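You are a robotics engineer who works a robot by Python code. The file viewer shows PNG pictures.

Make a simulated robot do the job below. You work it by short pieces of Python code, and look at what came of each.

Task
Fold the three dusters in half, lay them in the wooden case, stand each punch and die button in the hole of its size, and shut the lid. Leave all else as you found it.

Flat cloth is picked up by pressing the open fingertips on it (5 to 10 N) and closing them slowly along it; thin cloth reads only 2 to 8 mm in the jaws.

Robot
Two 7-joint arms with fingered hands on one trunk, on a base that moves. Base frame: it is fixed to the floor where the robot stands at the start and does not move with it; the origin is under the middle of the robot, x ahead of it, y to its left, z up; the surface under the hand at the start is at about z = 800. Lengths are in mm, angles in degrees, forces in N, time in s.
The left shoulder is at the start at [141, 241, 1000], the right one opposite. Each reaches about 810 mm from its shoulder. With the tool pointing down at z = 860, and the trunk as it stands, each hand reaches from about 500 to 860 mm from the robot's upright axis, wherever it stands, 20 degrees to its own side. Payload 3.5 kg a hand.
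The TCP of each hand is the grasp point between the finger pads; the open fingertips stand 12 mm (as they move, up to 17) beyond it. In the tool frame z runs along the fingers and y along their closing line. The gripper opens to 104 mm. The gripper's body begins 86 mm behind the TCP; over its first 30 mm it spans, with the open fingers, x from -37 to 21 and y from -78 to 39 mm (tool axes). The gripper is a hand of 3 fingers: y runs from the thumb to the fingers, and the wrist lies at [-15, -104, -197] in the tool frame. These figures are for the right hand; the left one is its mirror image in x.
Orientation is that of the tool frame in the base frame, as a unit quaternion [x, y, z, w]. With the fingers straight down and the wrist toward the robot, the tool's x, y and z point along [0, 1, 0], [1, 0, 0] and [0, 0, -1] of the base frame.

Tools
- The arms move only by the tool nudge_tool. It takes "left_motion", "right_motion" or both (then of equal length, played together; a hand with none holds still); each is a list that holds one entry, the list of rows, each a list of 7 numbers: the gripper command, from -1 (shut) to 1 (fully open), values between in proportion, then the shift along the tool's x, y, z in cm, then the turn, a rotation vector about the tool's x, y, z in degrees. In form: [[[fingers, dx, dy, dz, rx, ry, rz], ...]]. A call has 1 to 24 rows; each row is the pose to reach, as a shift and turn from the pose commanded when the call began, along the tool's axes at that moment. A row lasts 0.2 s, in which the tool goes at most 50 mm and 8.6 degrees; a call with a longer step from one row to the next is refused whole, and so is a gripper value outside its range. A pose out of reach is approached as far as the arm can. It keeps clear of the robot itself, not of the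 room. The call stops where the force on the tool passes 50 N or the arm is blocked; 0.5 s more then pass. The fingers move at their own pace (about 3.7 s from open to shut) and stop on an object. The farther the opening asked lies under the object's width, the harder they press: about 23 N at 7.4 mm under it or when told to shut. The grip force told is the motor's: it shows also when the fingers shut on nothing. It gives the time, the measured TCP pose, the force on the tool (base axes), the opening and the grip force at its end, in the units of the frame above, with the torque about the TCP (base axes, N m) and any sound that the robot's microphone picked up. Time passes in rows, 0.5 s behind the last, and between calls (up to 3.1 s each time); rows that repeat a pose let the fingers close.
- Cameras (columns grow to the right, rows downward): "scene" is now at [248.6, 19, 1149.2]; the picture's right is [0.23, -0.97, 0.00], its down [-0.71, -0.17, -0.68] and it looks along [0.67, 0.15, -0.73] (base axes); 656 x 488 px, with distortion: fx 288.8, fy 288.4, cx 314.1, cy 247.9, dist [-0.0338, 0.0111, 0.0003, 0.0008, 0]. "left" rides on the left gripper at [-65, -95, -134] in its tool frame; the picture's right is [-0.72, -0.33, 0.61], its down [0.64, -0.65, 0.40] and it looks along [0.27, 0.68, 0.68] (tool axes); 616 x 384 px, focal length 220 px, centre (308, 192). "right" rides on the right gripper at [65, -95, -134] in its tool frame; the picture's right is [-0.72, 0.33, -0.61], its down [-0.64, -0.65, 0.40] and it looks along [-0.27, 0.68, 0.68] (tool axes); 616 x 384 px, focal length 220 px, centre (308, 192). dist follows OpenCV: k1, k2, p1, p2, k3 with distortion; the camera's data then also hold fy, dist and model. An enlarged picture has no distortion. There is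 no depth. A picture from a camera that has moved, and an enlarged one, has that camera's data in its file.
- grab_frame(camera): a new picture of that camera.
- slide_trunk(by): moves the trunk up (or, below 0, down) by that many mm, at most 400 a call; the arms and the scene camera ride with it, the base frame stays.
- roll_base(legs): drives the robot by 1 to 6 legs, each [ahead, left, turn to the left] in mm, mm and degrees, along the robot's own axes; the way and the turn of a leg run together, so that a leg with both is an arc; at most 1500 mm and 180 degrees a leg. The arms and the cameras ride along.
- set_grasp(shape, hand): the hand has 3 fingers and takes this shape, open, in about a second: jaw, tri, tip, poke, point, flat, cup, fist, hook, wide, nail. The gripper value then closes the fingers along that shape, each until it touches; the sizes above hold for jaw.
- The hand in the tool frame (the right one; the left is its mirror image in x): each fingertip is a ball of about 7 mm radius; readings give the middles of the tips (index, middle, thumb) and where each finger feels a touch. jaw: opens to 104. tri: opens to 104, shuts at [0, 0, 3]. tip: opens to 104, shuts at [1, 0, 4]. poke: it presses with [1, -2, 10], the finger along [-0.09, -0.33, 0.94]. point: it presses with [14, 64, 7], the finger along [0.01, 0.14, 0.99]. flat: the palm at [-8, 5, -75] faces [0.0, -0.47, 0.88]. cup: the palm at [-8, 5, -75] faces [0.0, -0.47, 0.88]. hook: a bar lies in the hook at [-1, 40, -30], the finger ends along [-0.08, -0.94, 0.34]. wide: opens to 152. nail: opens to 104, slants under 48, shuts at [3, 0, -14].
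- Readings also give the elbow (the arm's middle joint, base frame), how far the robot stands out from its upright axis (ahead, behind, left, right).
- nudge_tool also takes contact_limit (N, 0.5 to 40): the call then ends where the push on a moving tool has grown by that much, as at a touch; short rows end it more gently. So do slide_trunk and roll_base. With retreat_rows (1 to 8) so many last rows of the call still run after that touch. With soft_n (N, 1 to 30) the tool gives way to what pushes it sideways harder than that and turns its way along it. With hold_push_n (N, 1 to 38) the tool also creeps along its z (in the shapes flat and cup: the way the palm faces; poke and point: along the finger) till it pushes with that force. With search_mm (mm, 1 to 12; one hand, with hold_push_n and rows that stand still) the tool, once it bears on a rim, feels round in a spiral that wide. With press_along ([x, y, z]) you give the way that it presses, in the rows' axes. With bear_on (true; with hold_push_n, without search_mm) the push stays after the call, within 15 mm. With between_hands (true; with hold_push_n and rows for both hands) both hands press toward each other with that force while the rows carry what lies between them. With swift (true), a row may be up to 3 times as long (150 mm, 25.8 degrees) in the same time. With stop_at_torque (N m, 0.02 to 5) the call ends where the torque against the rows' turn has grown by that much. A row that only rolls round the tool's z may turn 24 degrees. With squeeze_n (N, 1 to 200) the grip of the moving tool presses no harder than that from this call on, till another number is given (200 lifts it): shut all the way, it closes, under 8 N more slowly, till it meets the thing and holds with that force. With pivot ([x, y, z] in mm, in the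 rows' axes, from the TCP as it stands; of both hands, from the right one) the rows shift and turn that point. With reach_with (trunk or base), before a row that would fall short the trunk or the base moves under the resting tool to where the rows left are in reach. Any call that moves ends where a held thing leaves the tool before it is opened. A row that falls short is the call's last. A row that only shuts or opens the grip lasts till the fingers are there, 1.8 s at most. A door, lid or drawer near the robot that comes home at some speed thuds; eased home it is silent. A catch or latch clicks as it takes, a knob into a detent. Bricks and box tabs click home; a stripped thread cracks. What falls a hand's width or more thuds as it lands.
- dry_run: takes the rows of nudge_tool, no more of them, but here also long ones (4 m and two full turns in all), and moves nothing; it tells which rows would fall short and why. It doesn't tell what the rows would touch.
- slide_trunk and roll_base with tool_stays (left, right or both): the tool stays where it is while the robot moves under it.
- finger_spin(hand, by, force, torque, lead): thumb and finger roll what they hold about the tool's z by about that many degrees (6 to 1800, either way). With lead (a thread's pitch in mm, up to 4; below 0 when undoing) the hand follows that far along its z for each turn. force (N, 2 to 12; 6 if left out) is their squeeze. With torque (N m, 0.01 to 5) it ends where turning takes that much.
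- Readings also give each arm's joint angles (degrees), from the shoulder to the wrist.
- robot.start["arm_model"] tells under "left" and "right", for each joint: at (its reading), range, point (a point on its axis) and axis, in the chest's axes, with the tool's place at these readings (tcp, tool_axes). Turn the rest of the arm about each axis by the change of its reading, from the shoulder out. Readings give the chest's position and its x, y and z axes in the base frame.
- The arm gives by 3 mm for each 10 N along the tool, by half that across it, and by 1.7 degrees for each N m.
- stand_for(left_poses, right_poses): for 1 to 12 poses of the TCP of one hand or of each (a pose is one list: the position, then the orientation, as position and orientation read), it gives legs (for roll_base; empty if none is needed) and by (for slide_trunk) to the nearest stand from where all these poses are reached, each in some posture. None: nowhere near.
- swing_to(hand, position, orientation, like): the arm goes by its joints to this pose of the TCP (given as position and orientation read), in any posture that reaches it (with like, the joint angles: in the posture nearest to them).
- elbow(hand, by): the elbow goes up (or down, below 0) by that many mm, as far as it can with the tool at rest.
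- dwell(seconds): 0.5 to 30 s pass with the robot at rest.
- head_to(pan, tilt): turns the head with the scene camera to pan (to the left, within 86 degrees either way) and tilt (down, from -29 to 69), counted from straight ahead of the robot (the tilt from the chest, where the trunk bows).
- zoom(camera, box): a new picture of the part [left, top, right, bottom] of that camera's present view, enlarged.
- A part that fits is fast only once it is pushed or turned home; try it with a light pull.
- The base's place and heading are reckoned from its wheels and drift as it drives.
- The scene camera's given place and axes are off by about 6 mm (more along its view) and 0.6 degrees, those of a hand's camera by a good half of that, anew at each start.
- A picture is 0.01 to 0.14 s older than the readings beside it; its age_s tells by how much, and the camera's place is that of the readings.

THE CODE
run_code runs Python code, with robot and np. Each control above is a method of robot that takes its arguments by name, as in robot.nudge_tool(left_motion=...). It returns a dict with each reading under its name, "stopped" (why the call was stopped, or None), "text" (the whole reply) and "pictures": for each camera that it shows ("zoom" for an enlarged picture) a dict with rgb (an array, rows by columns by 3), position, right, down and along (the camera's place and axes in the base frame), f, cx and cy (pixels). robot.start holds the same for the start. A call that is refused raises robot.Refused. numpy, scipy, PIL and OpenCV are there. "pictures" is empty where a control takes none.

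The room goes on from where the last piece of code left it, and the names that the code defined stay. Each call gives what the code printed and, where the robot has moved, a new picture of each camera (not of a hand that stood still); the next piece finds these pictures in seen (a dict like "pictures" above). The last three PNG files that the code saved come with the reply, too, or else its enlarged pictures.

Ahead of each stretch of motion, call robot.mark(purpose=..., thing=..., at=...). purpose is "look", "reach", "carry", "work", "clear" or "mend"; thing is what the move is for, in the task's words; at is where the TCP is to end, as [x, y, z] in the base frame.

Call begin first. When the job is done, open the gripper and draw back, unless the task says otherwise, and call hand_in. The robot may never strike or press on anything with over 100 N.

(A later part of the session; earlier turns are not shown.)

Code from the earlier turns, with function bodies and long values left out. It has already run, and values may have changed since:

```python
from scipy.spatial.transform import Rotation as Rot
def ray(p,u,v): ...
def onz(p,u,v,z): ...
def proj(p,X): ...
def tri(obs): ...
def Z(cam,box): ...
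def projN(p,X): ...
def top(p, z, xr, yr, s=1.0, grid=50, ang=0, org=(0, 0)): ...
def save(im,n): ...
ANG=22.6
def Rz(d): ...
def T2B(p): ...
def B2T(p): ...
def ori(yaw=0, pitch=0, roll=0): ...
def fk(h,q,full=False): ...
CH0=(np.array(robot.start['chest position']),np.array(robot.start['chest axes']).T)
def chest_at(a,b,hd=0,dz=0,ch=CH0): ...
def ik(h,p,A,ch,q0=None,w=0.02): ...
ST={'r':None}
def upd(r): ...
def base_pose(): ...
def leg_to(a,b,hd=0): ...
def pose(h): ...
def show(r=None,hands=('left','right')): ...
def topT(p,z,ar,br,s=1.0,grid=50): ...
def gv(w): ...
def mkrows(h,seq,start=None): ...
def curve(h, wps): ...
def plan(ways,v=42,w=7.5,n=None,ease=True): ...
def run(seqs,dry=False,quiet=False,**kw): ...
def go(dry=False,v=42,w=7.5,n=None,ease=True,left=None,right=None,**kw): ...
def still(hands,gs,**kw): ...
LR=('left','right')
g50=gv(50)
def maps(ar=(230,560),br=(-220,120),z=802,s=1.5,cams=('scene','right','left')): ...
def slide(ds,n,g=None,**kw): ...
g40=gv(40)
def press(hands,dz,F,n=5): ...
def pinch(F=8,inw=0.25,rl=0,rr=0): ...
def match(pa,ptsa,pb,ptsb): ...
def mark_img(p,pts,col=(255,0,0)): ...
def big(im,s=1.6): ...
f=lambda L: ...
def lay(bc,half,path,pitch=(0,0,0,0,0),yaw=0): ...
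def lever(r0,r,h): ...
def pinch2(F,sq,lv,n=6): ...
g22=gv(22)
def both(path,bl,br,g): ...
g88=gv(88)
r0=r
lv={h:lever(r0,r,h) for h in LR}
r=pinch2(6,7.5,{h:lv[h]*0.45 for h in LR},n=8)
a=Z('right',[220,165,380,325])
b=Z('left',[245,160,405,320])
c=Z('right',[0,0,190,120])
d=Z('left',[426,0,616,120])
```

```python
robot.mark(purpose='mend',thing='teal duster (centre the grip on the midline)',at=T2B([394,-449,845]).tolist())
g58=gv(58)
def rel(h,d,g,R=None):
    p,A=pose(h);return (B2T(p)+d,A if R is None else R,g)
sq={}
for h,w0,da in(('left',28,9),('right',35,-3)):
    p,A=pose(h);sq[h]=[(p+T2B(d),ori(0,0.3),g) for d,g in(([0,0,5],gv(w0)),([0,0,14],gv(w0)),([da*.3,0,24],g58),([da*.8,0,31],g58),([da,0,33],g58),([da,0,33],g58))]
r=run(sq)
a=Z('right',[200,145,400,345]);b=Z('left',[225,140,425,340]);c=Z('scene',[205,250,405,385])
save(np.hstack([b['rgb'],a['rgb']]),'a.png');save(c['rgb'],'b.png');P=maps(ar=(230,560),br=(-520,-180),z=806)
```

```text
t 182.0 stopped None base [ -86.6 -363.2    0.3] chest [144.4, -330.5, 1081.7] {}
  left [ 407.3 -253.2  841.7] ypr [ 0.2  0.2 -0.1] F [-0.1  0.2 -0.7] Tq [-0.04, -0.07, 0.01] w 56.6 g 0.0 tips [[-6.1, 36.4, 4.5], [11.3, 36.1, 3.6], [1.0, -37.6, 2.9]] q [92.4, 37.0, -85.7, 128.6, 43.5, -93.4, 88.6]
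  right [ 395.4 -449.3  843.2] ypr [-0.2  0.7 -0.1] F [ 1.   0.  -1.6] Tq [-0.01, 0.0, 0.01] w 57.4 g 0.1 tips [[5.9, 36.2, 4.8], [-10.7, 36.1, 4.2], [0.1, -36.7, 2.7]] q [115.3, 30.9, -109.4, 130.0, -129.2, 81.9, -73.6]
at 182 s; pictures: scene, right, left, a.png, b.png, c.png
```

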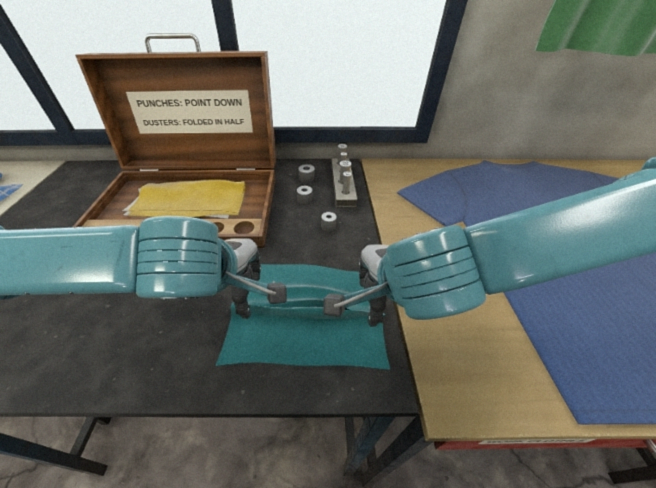

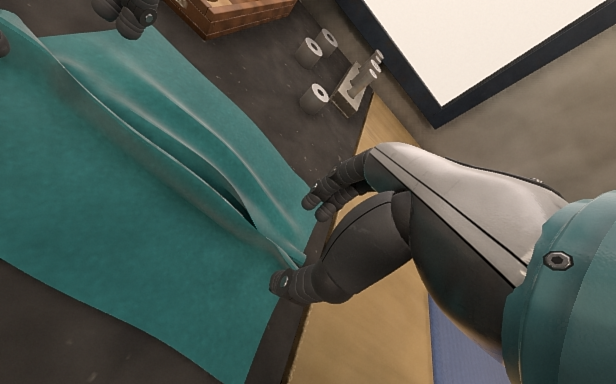

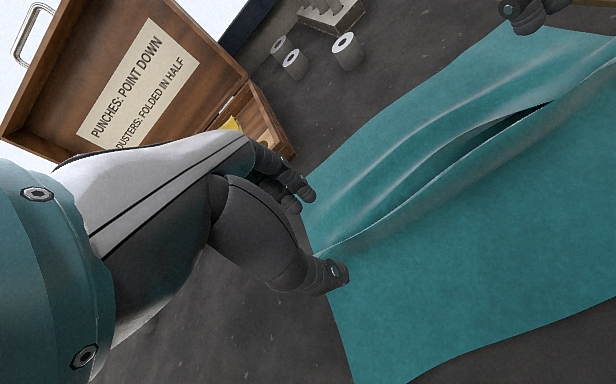

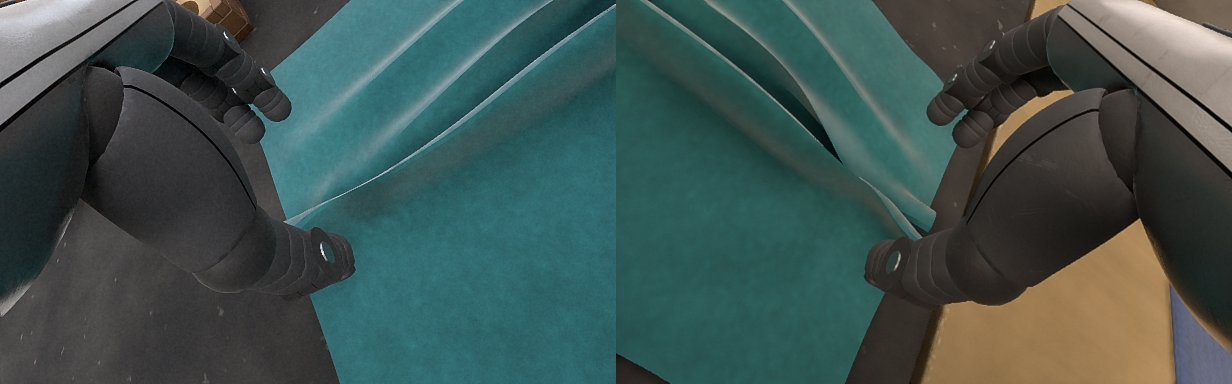

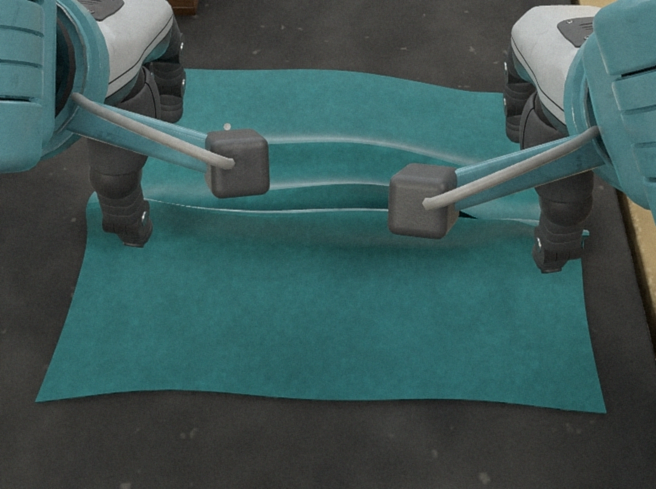

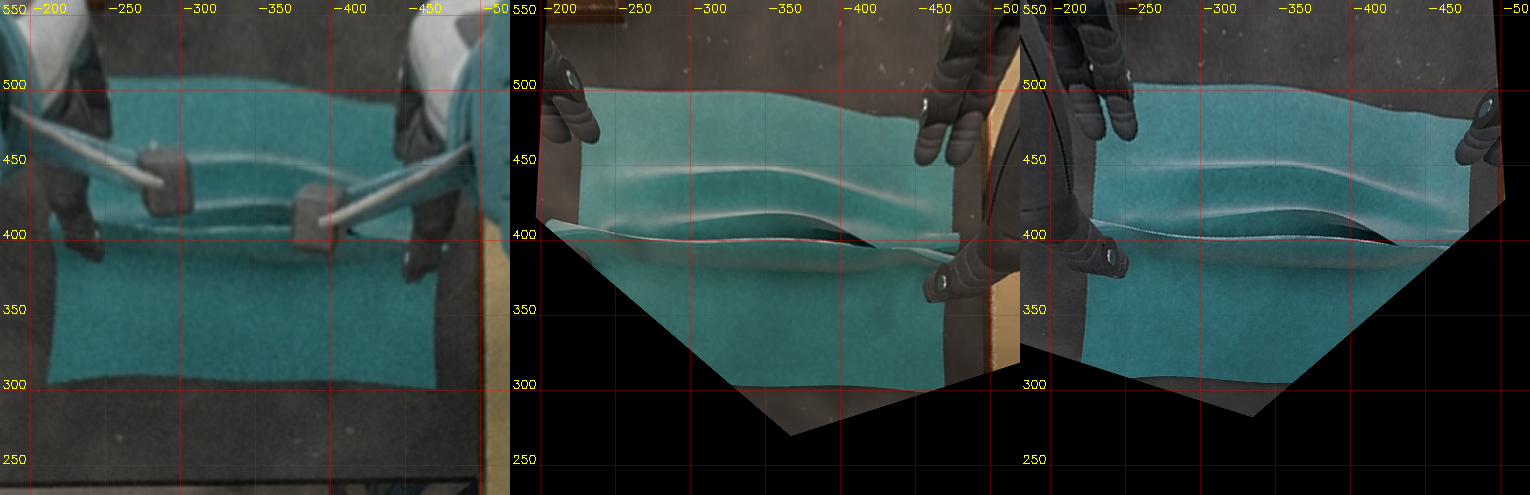

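```python
r=go(left=[([409,-253,814.3],ori(-3,0.3),g58)],right=[([395,-448,814.3],ori(-3,0.3),g58)],v=12)
r=still(LR,[-1]*5,squeeze_n=7)
a=Z('right',[220,165,380,325]);b=Z('left',[245,160,405,320]);c=Z('right',[0,0,190,120]);d=Z('left',[426,0,616,120])
save(np.vstack([np.hstack([a['rgb'],b['rgb']]),np.hstack([d['rgb'],c['rgb']])]),'a.png');P=maps(ar=(230,560),br=(-520,-180))
```

```text
t 183.2 stopped None base [ -86.6 -363.2    0.3] chest [144.4, -330.5, 1081.8] {}
  left [ 408.9 -252.6  814.3] ypr [-3.   0.1  0.4] F [ 0.5 -0.3 -0.1] Tq [0.06, 0.03, 0.05] w 56.6 g 0.1 tips [[-6.1, 36.4, 4.5], [11.3, 36.1, 3.6], [1.0, -37.6, 2.9]] q [89.4, 38.1, -88.1, 127.4, 39.2, -88.7, 85.6]
  right [ 395.5 -448.2  814. ] ypr [-3.   0.6 -0.1] F [ 0.6  0.1 -0.7] Tq [-0.01, 0.01, 0.01] w 57.6 g 0.0 tips [[5.9, 36.2, 4.8], [-10.7, 36.1, 4.2], [0.1, -36.7, 2.7]] q [111.3, 28.8, -111.6, 128.2, -133.5, 83.2, -69.3]
t 187.0 stopped None base [ -86.6 -363.2    0.3] chest [144.1, -330.5, 1081.8] {}
  left [ 408.6 -252.9  815.1] ypr [-3.   0.1  0.4] F [-0.4 -0.8  1.7] Tq [0.05, 0.06, 0.04] w 0.0 g 7.1 tips [[-5.9, 4.9, 3.9], [11.1, 1.0, 4.0], [-1.0, -12.2, 4.1]] q [89.5, 38.0, -88.0, 127.4, 39.3, -88.9, 85.6]
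  right [ 395.1 -447.8  814.9] ypr [-2.9  0.6 -0.1] F [0.2 1.5 1.4] Tq [0.0, 0.0, 0.0] w 0.0 g 6.8 tips [[4.9, -0.2, 2.7], [-11.4, 0.4, 4.4], [0.0, -13.0, 4.1]] q [111.4, 28.9, -111.6, 128.2, -133.4, 83.2, -69.4]
at 187 s; pictures: scene, right, left, a.png, c.png
```

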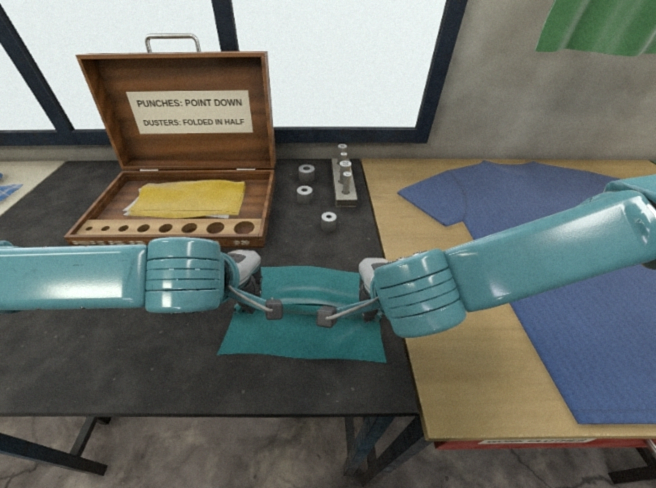

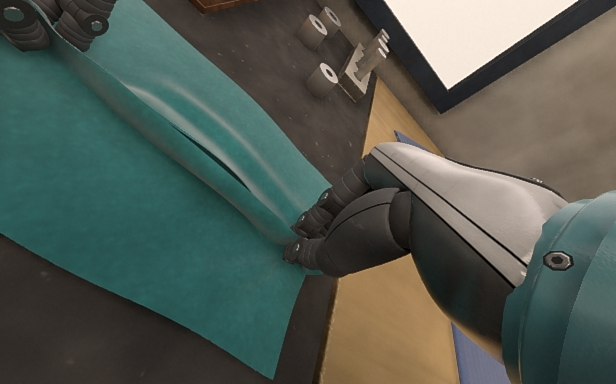

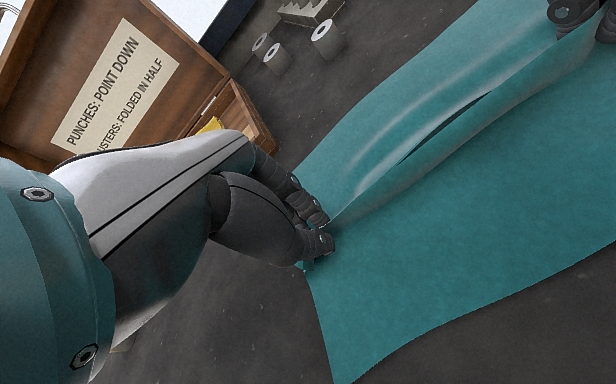

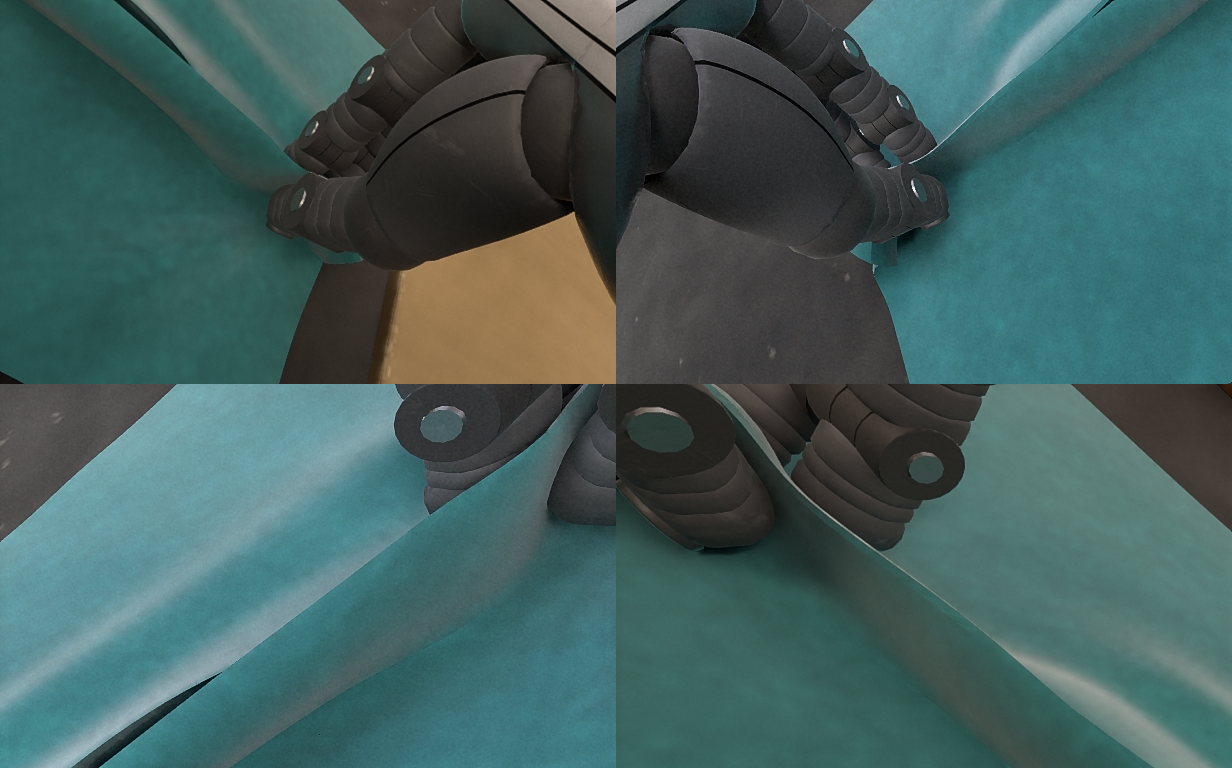

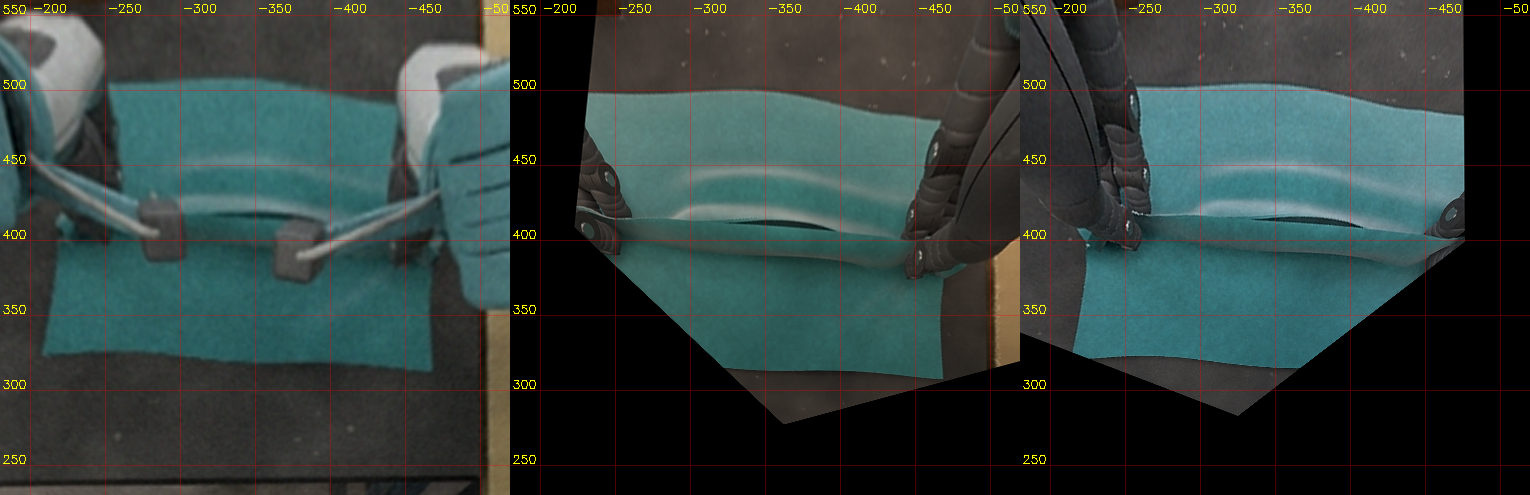

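```python
robot.mark(purpose='work',thing='teal duster (fold by lifting its midline)',at=T2B([436,-446,975]).tolist())
r=go(left=[([408,-257,845],ori(-3,0),-1),([410,-258,910],ori(-2,0),-1),([436,-259,975],ori(0,0),-1)],right=[([396,-444,845],ori(-3,0),-1),([402,-445,910],ori(-2,0),-1),([436,-446,975],ori(0,0),-1)],v=24)
zc=Z('scene',[200,160,410,290])
```

```text
t 189.3 stopped None base [ -86.6 -363.2    0.3] chest [143.6, -330.8, 1083.9] {}
  left [ 436.3 -258.7  974.9] ypr [-0.2  0.1 -0.2] F [ 0.1 -0.2 -0.4] Tq [0.03, -0.0, 0.03] w 0.0 g 6.8 tips [[-5.9, 4.9, 3.9], [11.1, 1.0, 4.0], [-0.4, -10.9, 2.7]] q [106.4, 33.4, -73.6, 119.2, 62.7, -99.5, 79.0]
  right [ 437.  -446.   974.2] ypr [-0.4 -0.3 -0.1] F [ 0.1 -0.9 -1.7] Tq [0.13, -0.12, 0.06] w 0.0 g 7.1 tips [[4.9, -0.2, 2.7], [-11.5, -1.2, 3.7], [0.0, -13.0, 4.1]] q [127.2, 31.7, -96.9, 117.3, -106.9, 83.5, -92.2]
at 190 s; pictures: scene, right, left, 306_zoom.png
```

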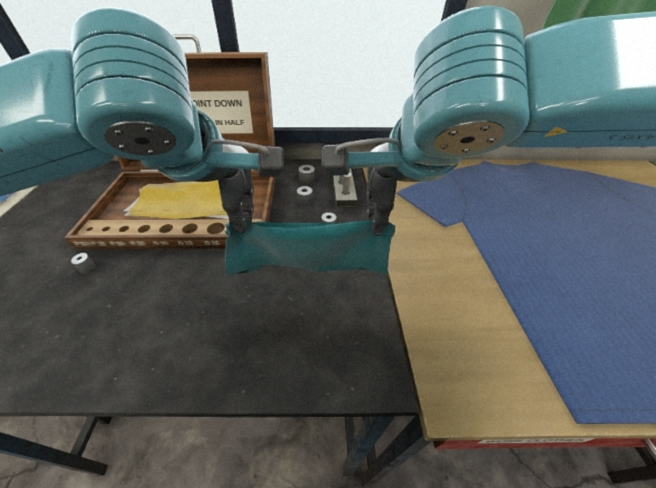

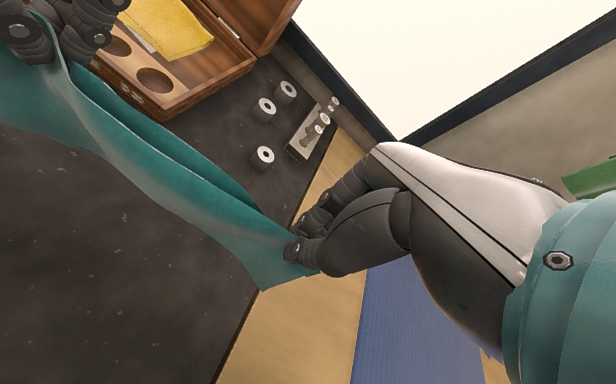

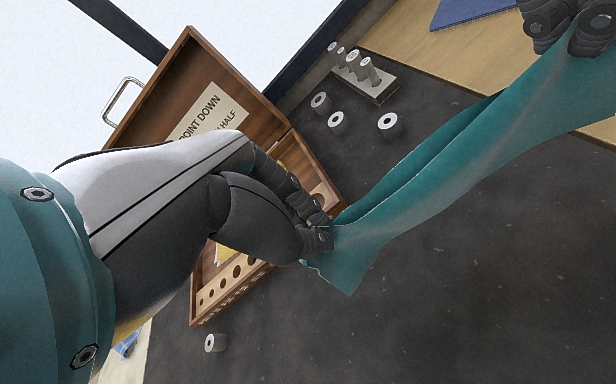

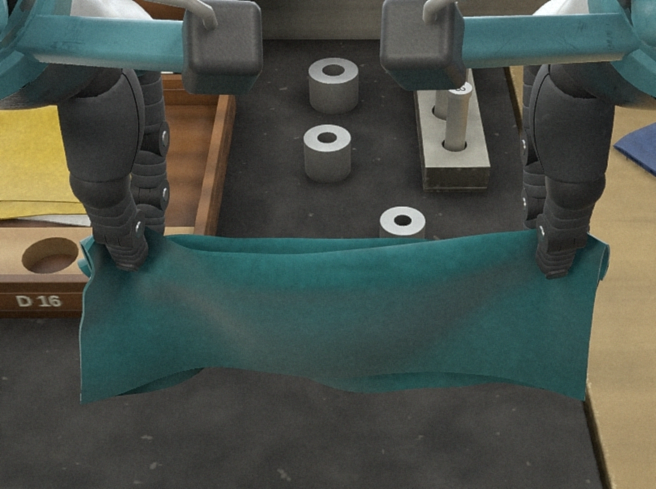

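```python
robot.mark(purpose='carry',thing='teal duster into the case',at=T2B([748,-145,843]).tolist())
ST_teal=dict(seen)
r=upd(robot.roll_base(legs=[leg_to(-16,-62)]));show()
P=maps(ar=(440,830),br=(-270,160),z=826,s=1.2,cams=('scene','right','left'))
```

```text
t 192.3 stopped None base [-10.  -67.   -0.6] chest [94.5, -26.6, 1083.9] {}
  left [508.7  36.7 974.2] ypr [-0.7  0.1 -0.2] F [ 0.   0.  -0.3] Tq [-0.0, -0.03, 0.02] w 0.0 g 7.6 tips [[-5.9, 4.9, 3.9], [11.1, 1.0, 4.0], [-0.4, -10.9, 2.7]] q [106.4, 33.4, -73.6, 119.3, 62.6, -99.5, 79.1]
  right [ 507.6 -150.6  974. ] ypr [-1.  -0.3 -0.1] F [ 0.1 -0.4 -1.3] Tq [0.06, -0.09, 0.04] w 0.0 g 7.0 tips [[4.9, -0.2, 2.7], [-11.5, -1.2, 3.7], [0.0, -13.0, 4.1]] q [127.2, 31.7, -96.9, 117.4, -107.0, 83.5, -92.1]
at 193 s; pictures: scene, right, left, c.png
```

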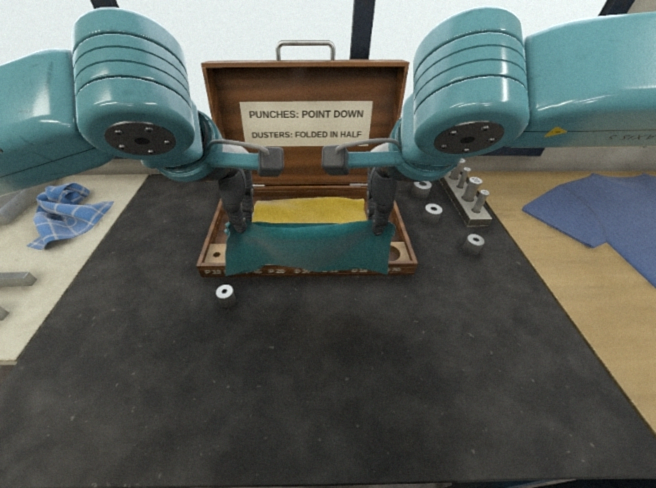

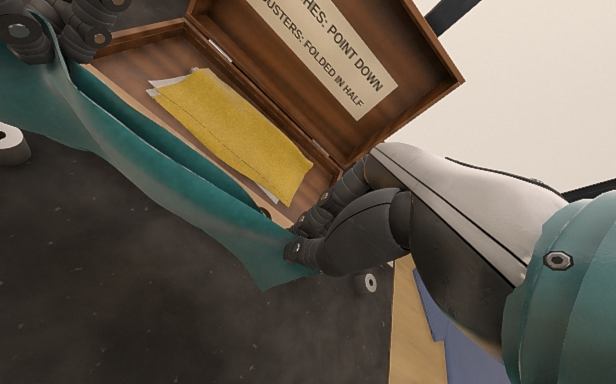

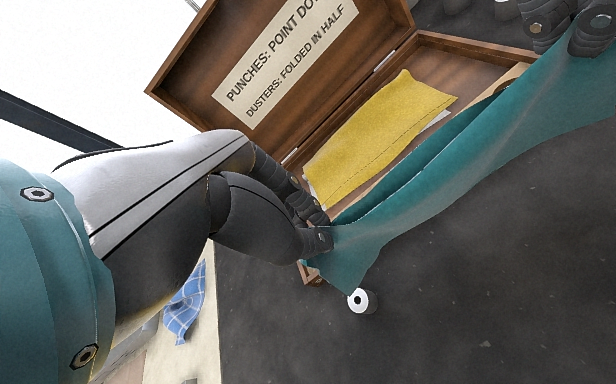

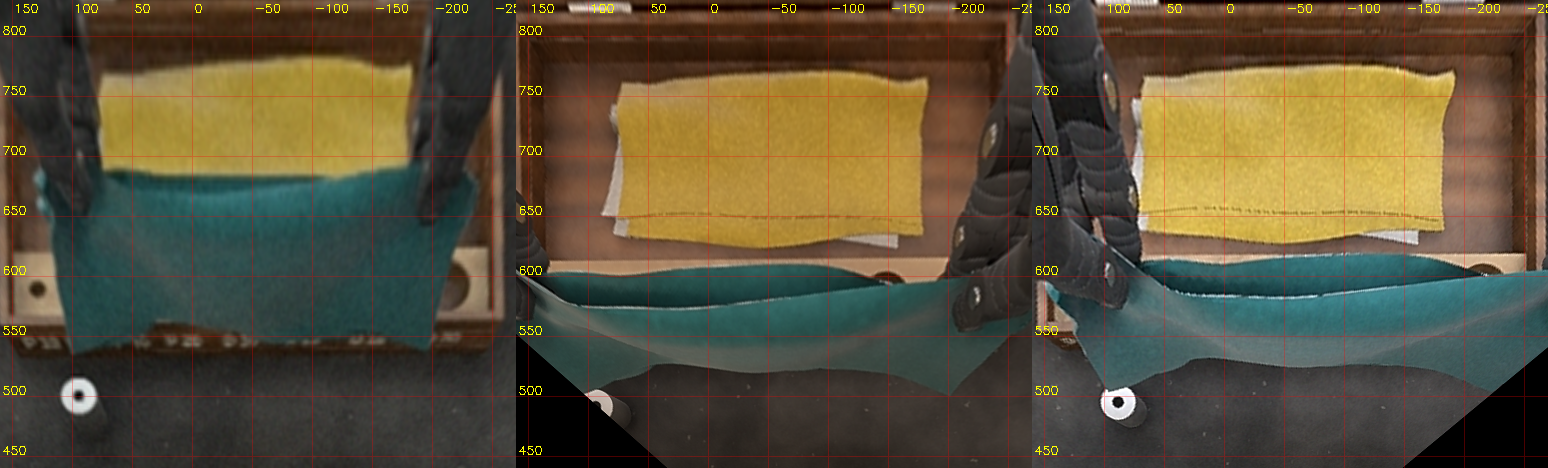

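```python
Wl,Wr=lay(-53,93.5,[(605,950),(658,914),(698,880),(732,855),(747,843)])
r=go(left=Wl,right=Wr,v=20)
P=maps(ar=(540,830),br=(-270,160),z=820,s=1.2)
```

```text
t 197.9 stopped None base [-13.5 -59.9  -0.3] chest [94.2, -26.5, 1084.1] {}
  left [747.1  40.7 843.5] ypr [-0.2  0.1 -0.2] F [-0.2 -0.2 -0.5] Tq [0.03, -0.06, 0.05] w 0.0 g 7.0 tips [[-5.9, 4.9, 3.9], [11.1, 1.0, 4.0], [-0.4, -10.9, 2.7]] q [95.7, 8.1, -77.9, 43.6, 53.6, -61.4, 40.2]
  right [ 746.9 -147.5  842.7] ypr [-0.2 -0.1 -0.1] F [-0.4 -0.5 -0.6] Tq [0.07, -0.08, 0.05] w 0.0 g 7.0 tips [[5.9, -0.7, 3.7], [-11.5, -1.2, 3.7], [0.0, -13.0, 4.1]] q [103.1, 3.6, -99.2, 38.4, -108.1, 54.3, -136.5]
at 198 s; pictures: scene, right, left, c.png
```

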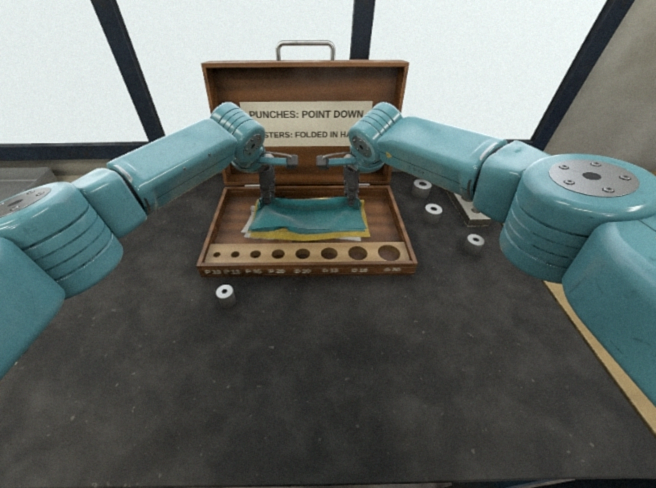

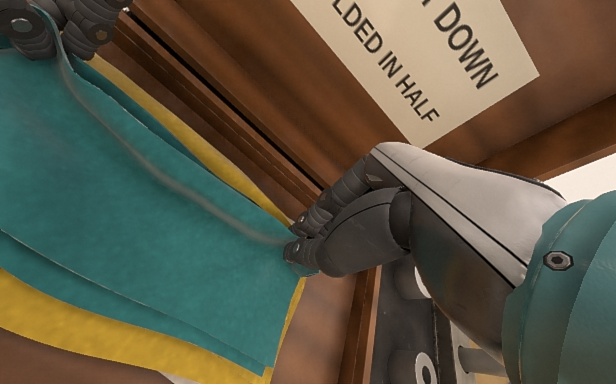

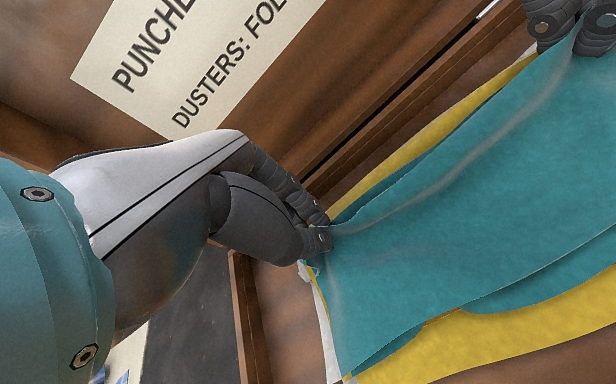

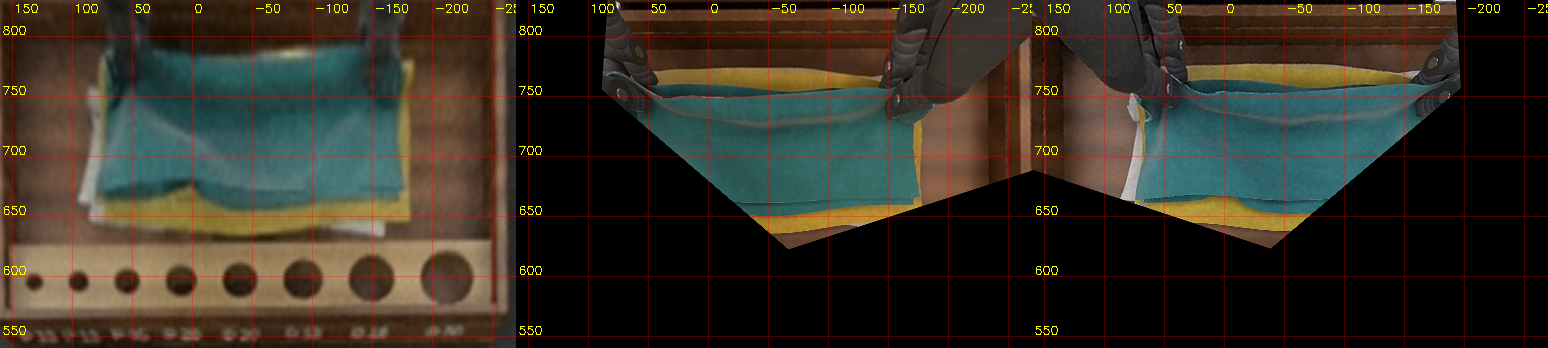

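```python
robot.mark(purpose='clear',thing='teal duster',at=T2B([700,-150,925]).tolist())
r=still(LR,[g22])
r=go(**both([(758,846,None),(768,856,None),(766,888,None),(700,925,None)],40,-147,g22),v=18)
STl=maps(ar=(540,830),br=(-270,160),z=822,s=1.2)
c=Z('scene',[230,180,380,255]);save(c['rgb'],'b.png')
a=Z('left',[310,60,616,330]);b=Z('right',[0,60,310,340]);save(np.hstack([a['rgb'],b['rgb']]),'a.png')
```

```text
t 199.1 stopped None base [-13.5 -60.   -0.3] chest [94.2, -26.5, 1084.1] {}
  left [747.2  40.8 843.6] ypr [-0.2  0.1 -0.2] F [ 0.  -0.2 -0.4] Tq [0.02, -0.03, 0.04] w 22.1 g 0.1 tips [[-6.0, 18.2, 3.9], [10.9, 17.9, 3.3], [-0.2, -18.4, 2.9]] q [95.7, 8.1, -77.9, 43.6, 53.6, -61.4, 40.2]
  right [ 746.9 -147.4  842.8] ypr [-0.2 -0.1 -0.1] F [-0.  -0.5 -1.1] Tq [0.07, -0.07, 0.05] w 21.1 g 0.0 tips [[5.5, 17.7, 4.0], [-11.4, 18.0, 3.1], [-0.3, -19.0, 2.7]] q [103.1, 3.6, -99.2, 38.4, -108.1, 54.3, -136.5]
t 200.3 stopped None base [-13.5 -59.9  -0.3] chest [94.3, -26.2, 1084.1] {}
  left [767.4  40.1 863.1] ypr [ 0.1 -0.   0. ] F [-0.6 -0.8 -0.2] Tq [0.13, -0.11, 0.08] w 22.1 g 0.0 tips [[-6.0, 18.2, 3.9], [10.9, 17.9, 3.3], [-0.2, -18.4, 2.9]] q [99.3, -1.1, -74.9, 23.9, 57.0, -58.3, 29.1]
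  right [ 765.  -146.9  858.1] ypr [ 0.1 -0.1  0.1] F [ 0.5 -0.5 -0.9] Tq [0.07, 0.01, 0.05] w 21.1 g 0.1 tips [[5.5, 17.7, 4.0], [-11.4, 18.0, 3.1], [-0.3, -19.0, 2.7]] q [102.2, -8.3, -94.1, 12.0, -101.5, 52.9, -154.7]
at 200 s; pictures: scene, right, left, c.png, b.png, a.png
```

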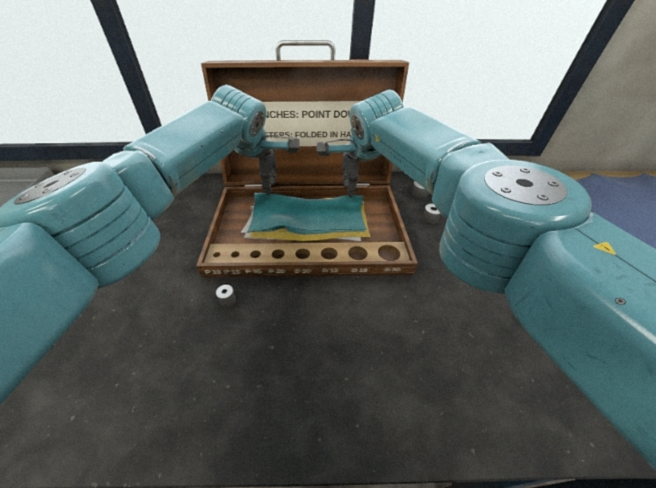

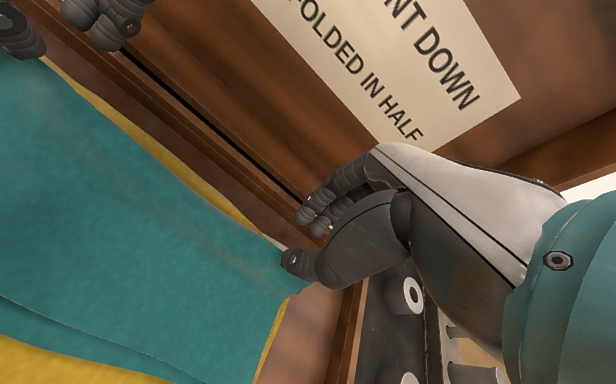

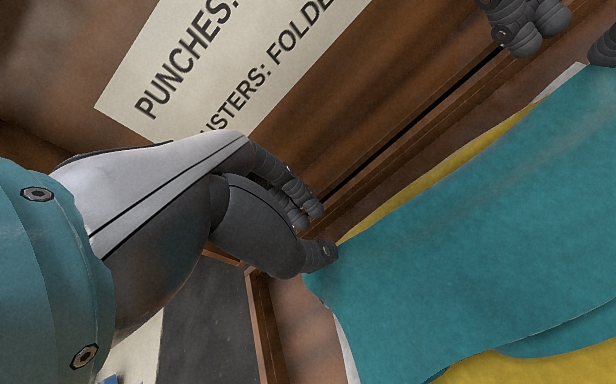

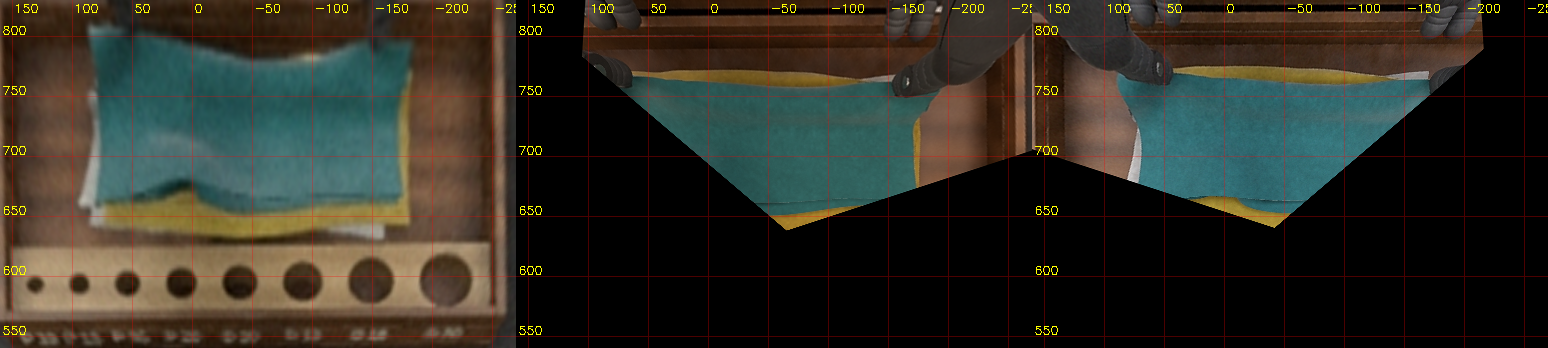

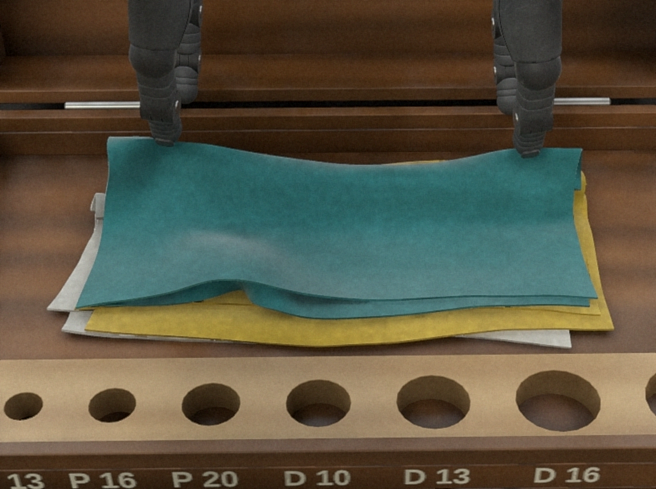

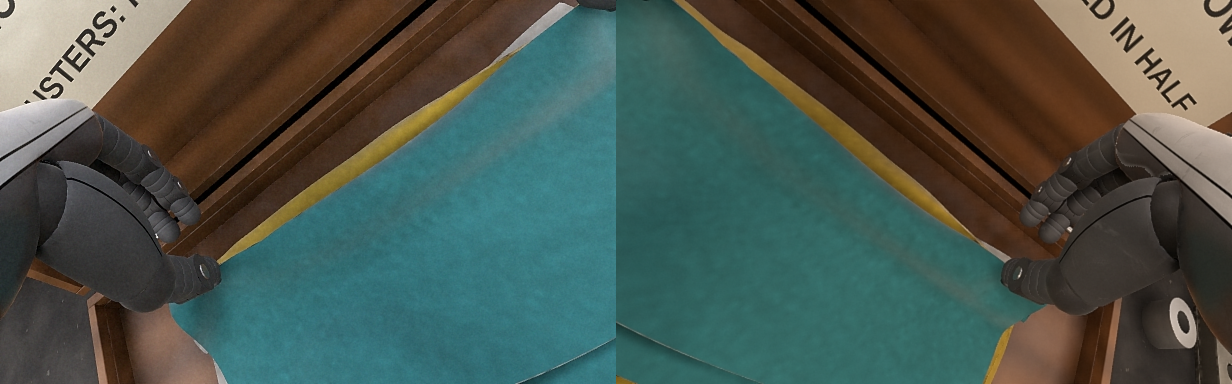

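```python
print(ST['r']['text'][-400:])
r=go(left=[([762,40,890],ori(0,0),g22),([720,42,915],ori(0,0),g40),([640,48,925],ori(0,0),g50)],right=[([759,-147,888],ori(0,0),g22),([720,-150,915],ori(0,0),g40),([640,-175,925],ori(0,0),g50)],v=26)
STl=maps(ar=(540,830),br=(-270,160),z=822,s=1.2)
c=Z('scene',[230,180,380,255]);save(c['rgb'],'b.png')
```

```text
s allow a turn about the tool's z of: [10.0, -10.0]
right joints allow a turn about the tool's z of: [0.0, -10.0]
trunk travel left (down, up): [-178.0, 576.0]
robot x, y, heading: [10.6, -60.5, 22.3]
stands out: [840.0, 240.0, 300.0, 300.0]
chest position: [94.3, -26.2, 1084.1]
chest axes: [[0.897, 0.3674, -0.2456], [-0.3791, 0.9254, -0.0002], [0.2272, 0.0933, 0.9694]]
head pan, tilt: [0.1, 45.0]
t 202.5 stopped None base [-13.5 -59.9  -0.3] chest [94.4, -26.4, 1083.7] {}
  left [640.1  47.4 925.2] ypr [0.1 0.1 0.1] F [ 0.4 -0.3 -0.4] Tq [0.06, 0.02, 0.03] w 48.5 g 0.0 tips [[-6.2, 32.3, 4.2], [10.8, 31.8, 4.8], [0.3, -32.3, 3.6]] q [101.1, 26.8, -77.3, 88.7, 54.5, -82.9, 60.6]
  right [ 639.9 -176.2  925.5] ypr [-0.   0.1  0.1] F [ 0.6 -0.6 -0.9] Tq [0.08, 0.02, 0.05] w 48.5 g 0.0 tips [[6.1, 31.4, 4.6], [-11.2, 32.4, 4.2], [0.5, -32.5, 3.3]] q [117.5, 27.3, -100.9, 88.5, -111.9, 68.4, -112.8]
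at 202 s; pictures: scene, right, left, c.png, b.png
```

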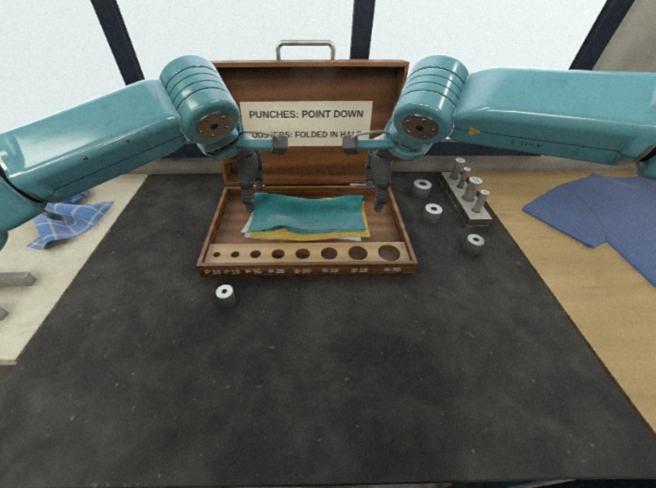

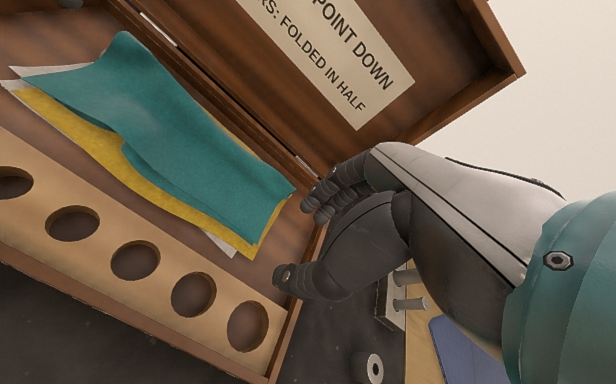

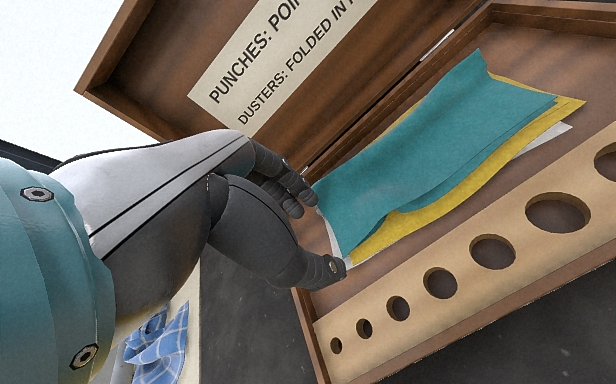

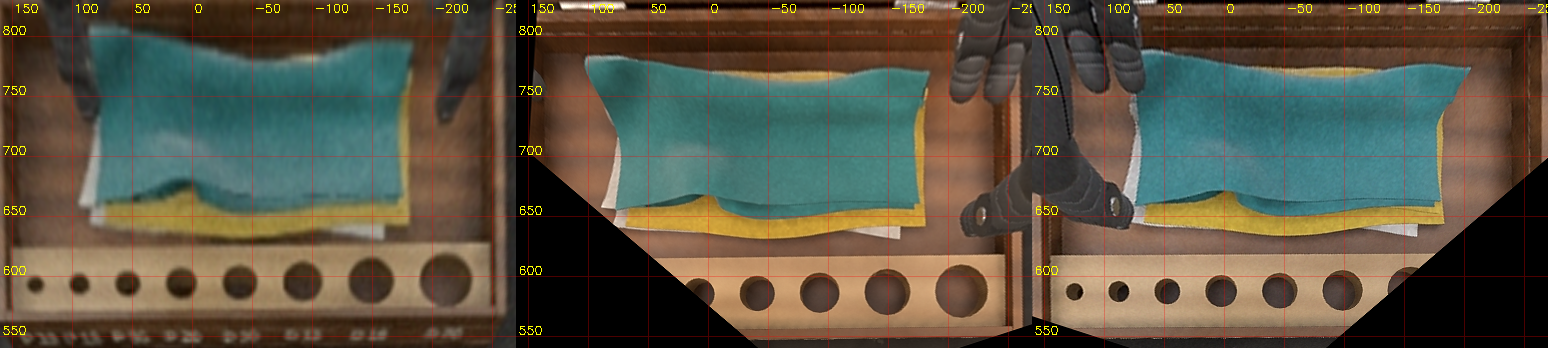

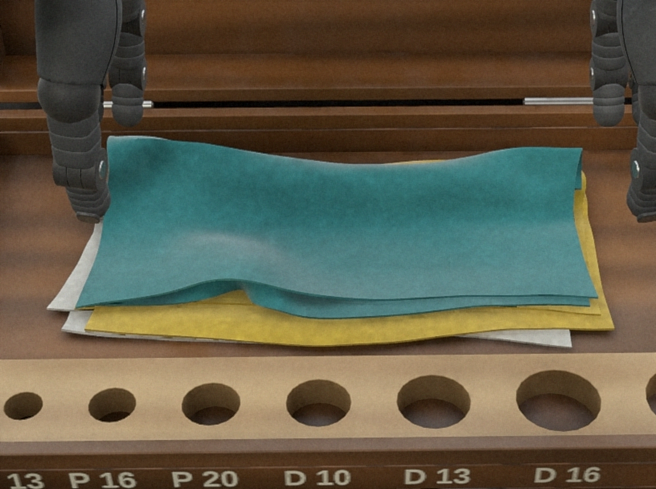

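```python
Zs={}
Zs['s_rack']=Z('scene',[190,225,425,290]);Zs['s_parts']=Z('scene',[400,148,505,262]);Zs['s_D']=Z('scene',[200,275,250,315])
Zs['l_rack1']=Z('left',[315,250,475,370]);Zs['l_rack2']=Z('left',[455,130,616,285]);Zs['r_rack1']=Z('right',[0,150,165,290]);Zs['r_rack2']=Z('right',[100,230,290,365]);Zs['r_parts']=Z('right',[340,255,450,384])
robot.mark(purpose='look',thing='room between the body and the table',at=T2B([640,-176,925]).tolist())
r=upd(robot.head_to(pan=-12,tilt=69))
p=robot.grab_frame(camera='scene')['pictures']['scene']
print(B2T(p['position']),[B2T(onz(p,u,487,800)) for u in(100,328,550)])
save(Zs['s_parts']['rgb'],'a.png')
q=lambda R:Rot.from_matrix(R).as_quat().tolist()
print(robot.stand_for(right_poses=[T2B([855,-435,872]).tolist()+q(ori(0)),T2B([811,-435,872]).tolist()+q(ori(-40)),T2B([586,115,880]).tolist()+q(ori(25))])['text'])
```

```text
[ 169.2  -73.3 1202.9] [array([ 86.1, 198.3, 800. ]), array([ 31.5, -59.2, 800. ]), array([ -24.5, -308.8,  800. ])]
legs: [[150.0, -75.0, 0.0], [0.0, 0.0, 30.0]]
by: 100.0
at 204 s; pictures: scene, a.png
```

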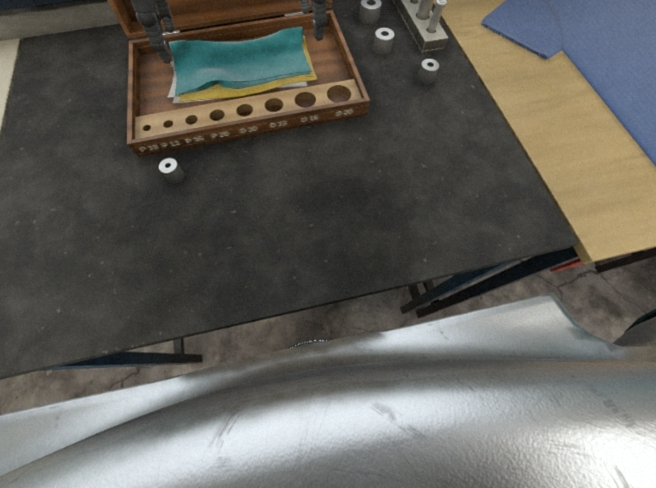

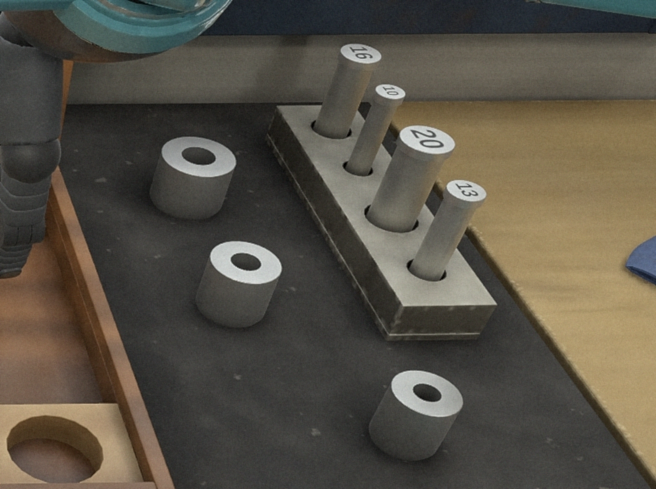

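```python
SH=p
for u,v in[(201,359),(180,340),(403,310),(409,290),(312,341)]: print((u,v),B2T(onz(p,u,v,20)),B2T(onz(p,u,v,150)))
print('chest edge',B2T(onz(p,328,342,1050)))
r=ST['r'];bp=base_pose()
Rb=Rz(ANG+bp[2]);CH1=(Rb.T@(np.array(r['chest position'])-T2B([bp[0],bp[1],0])),Rb.T@np.array(r['chest axes']).T);print(CH1)
tg=[('P16',855,-435,872,0,0),('P16',855,-435,872,0,8),('P10',811,-435,872,-40,0),('P20',765,-435,872,-40,0),('P13',722,-435,872,-40,0),('A',814,-340,822,0,0),('hP10',586,125,900,25,0),('hP10',586,125,900,0,0),('hD20',586,-213,850,0,0)]
for nm,ch0 in(('now',CH1),('low',CH0)):
  for a0,b0,hd in((30,-130,0),(60,-130,0),(60,-130,15),(90,-130,0)):
    ch=chest_at(a0,b0,hd,ch=ch0);out=[]
    for n_,a,b,z,yw,pt in tg:
        qq,e,el=ik('right',T2B([a,b,z]),ori(yw,pt),ch,q0=r['right_joint angles']);out.append(f"{n_}:{e:.0f}/{qq[3]:.0f}/{qq[1]:.0f}")
    print(nm,a0,b0,hd,' '.join(out))
```

```text
(201, 359) [263.7 352.7  20. ] [253.3 305.9 150. ]
(180, 340) [351.7 428.8  20. ] [331.7 373.6 150. ]
(403, 310) [ 277.2 -467.3   20. ] [ 265.3 -424.   150. ]
(409, 290) [ 350.8 -518.5   20. ] [ 330.8 -469.5  150. ]
(312, 341) [238.9 -80.1  20. ] [231.3 -79.3 150. ]
chest edge [ 176.   -81.9 1050. ]
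(array([  90.5,   -0.2, 1083.7]), array([[ 1. ,  0. ,  0.2],
       [-0. ,  1. , -0. ],
       [-0.2,  0. ,  1. ]]))
now 30 -130 0 P16:32/24/18 P16:11/26/20 P10:0/19/10 P20:0/58/28 P13:0/76/36 A:0/32/14 hP10:29/59/-21 hP10:59/63/-21 hD20:0/112/29
now 60 -130 0 P16:9/28/21 P16:0/43/29 P10:0/49/24 P20:0/71/34 P13:0/86/41 A:0/54/24 hP10:23/64/-21 hP10:55/68/-21 hD20:0/119/30
now 60 -130 15 P16:0/58/55 P16:0/69/61 P10:0/75/55 P20:0/90/63 P13:0/103/70 A:0/79/54 hP10:0/79/-4 hP10:0/69/-13 hD20:0/135/54
now 90 -130 0 P16:0/46/30 P16:0/60/37 P10:0/64/31 P20:0/82/39 P13:0/96/45 A:0/68/30 hP10:20/70/-21 hP10:53/73/-21 hD20:0/126/31
low 30 -130 0 P16:12/29/21 P16:0/42/29 P10:0/47/23 P20:0/70/34 P13:0/85/41 A:0/56/25 hP10:25/62/-21 hP10:56/66/-21 hD20:0/119/31
low 60 -130 0 P16:0/44/29 P16:0/60/37 P10:0/63/30 P20:0/81/39 P13:0/94/45 A:0/70/31 hP10:21/67/-21 hP10:54/71/-21 hD20:0/125/32
low 60 -130 15 P16:0/68/61 P16:0/79/67 P10:0/84/61 P20:0/97/68 P13:0/109/74 A:0/90/61 hP10:0/84/-3 hP10:0/74/-12 hD20:0/141/57
low 90 -130 0 P16:0/60/38 P16:0/72/44 P10:0/75/36 P20:0/90/44 P13:0/103/49 A:0/81/36 hP10:19/72/-21 hP10:53/75/-21 hD20:0/131/32
at 204 s; pictures: none, as the robot has not moved
```

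```python
a=Z('right',[0,10,310,270]);b=Z('left',[300,30,600,290]);c=Z('scene',[160,15,330,110])
save(np.hstack([a['rgb'],b['rgb']]),'a.png');save(c['rgb'],'b.png')
```

```text
at 204 s; pictures: a.png, b.png
```

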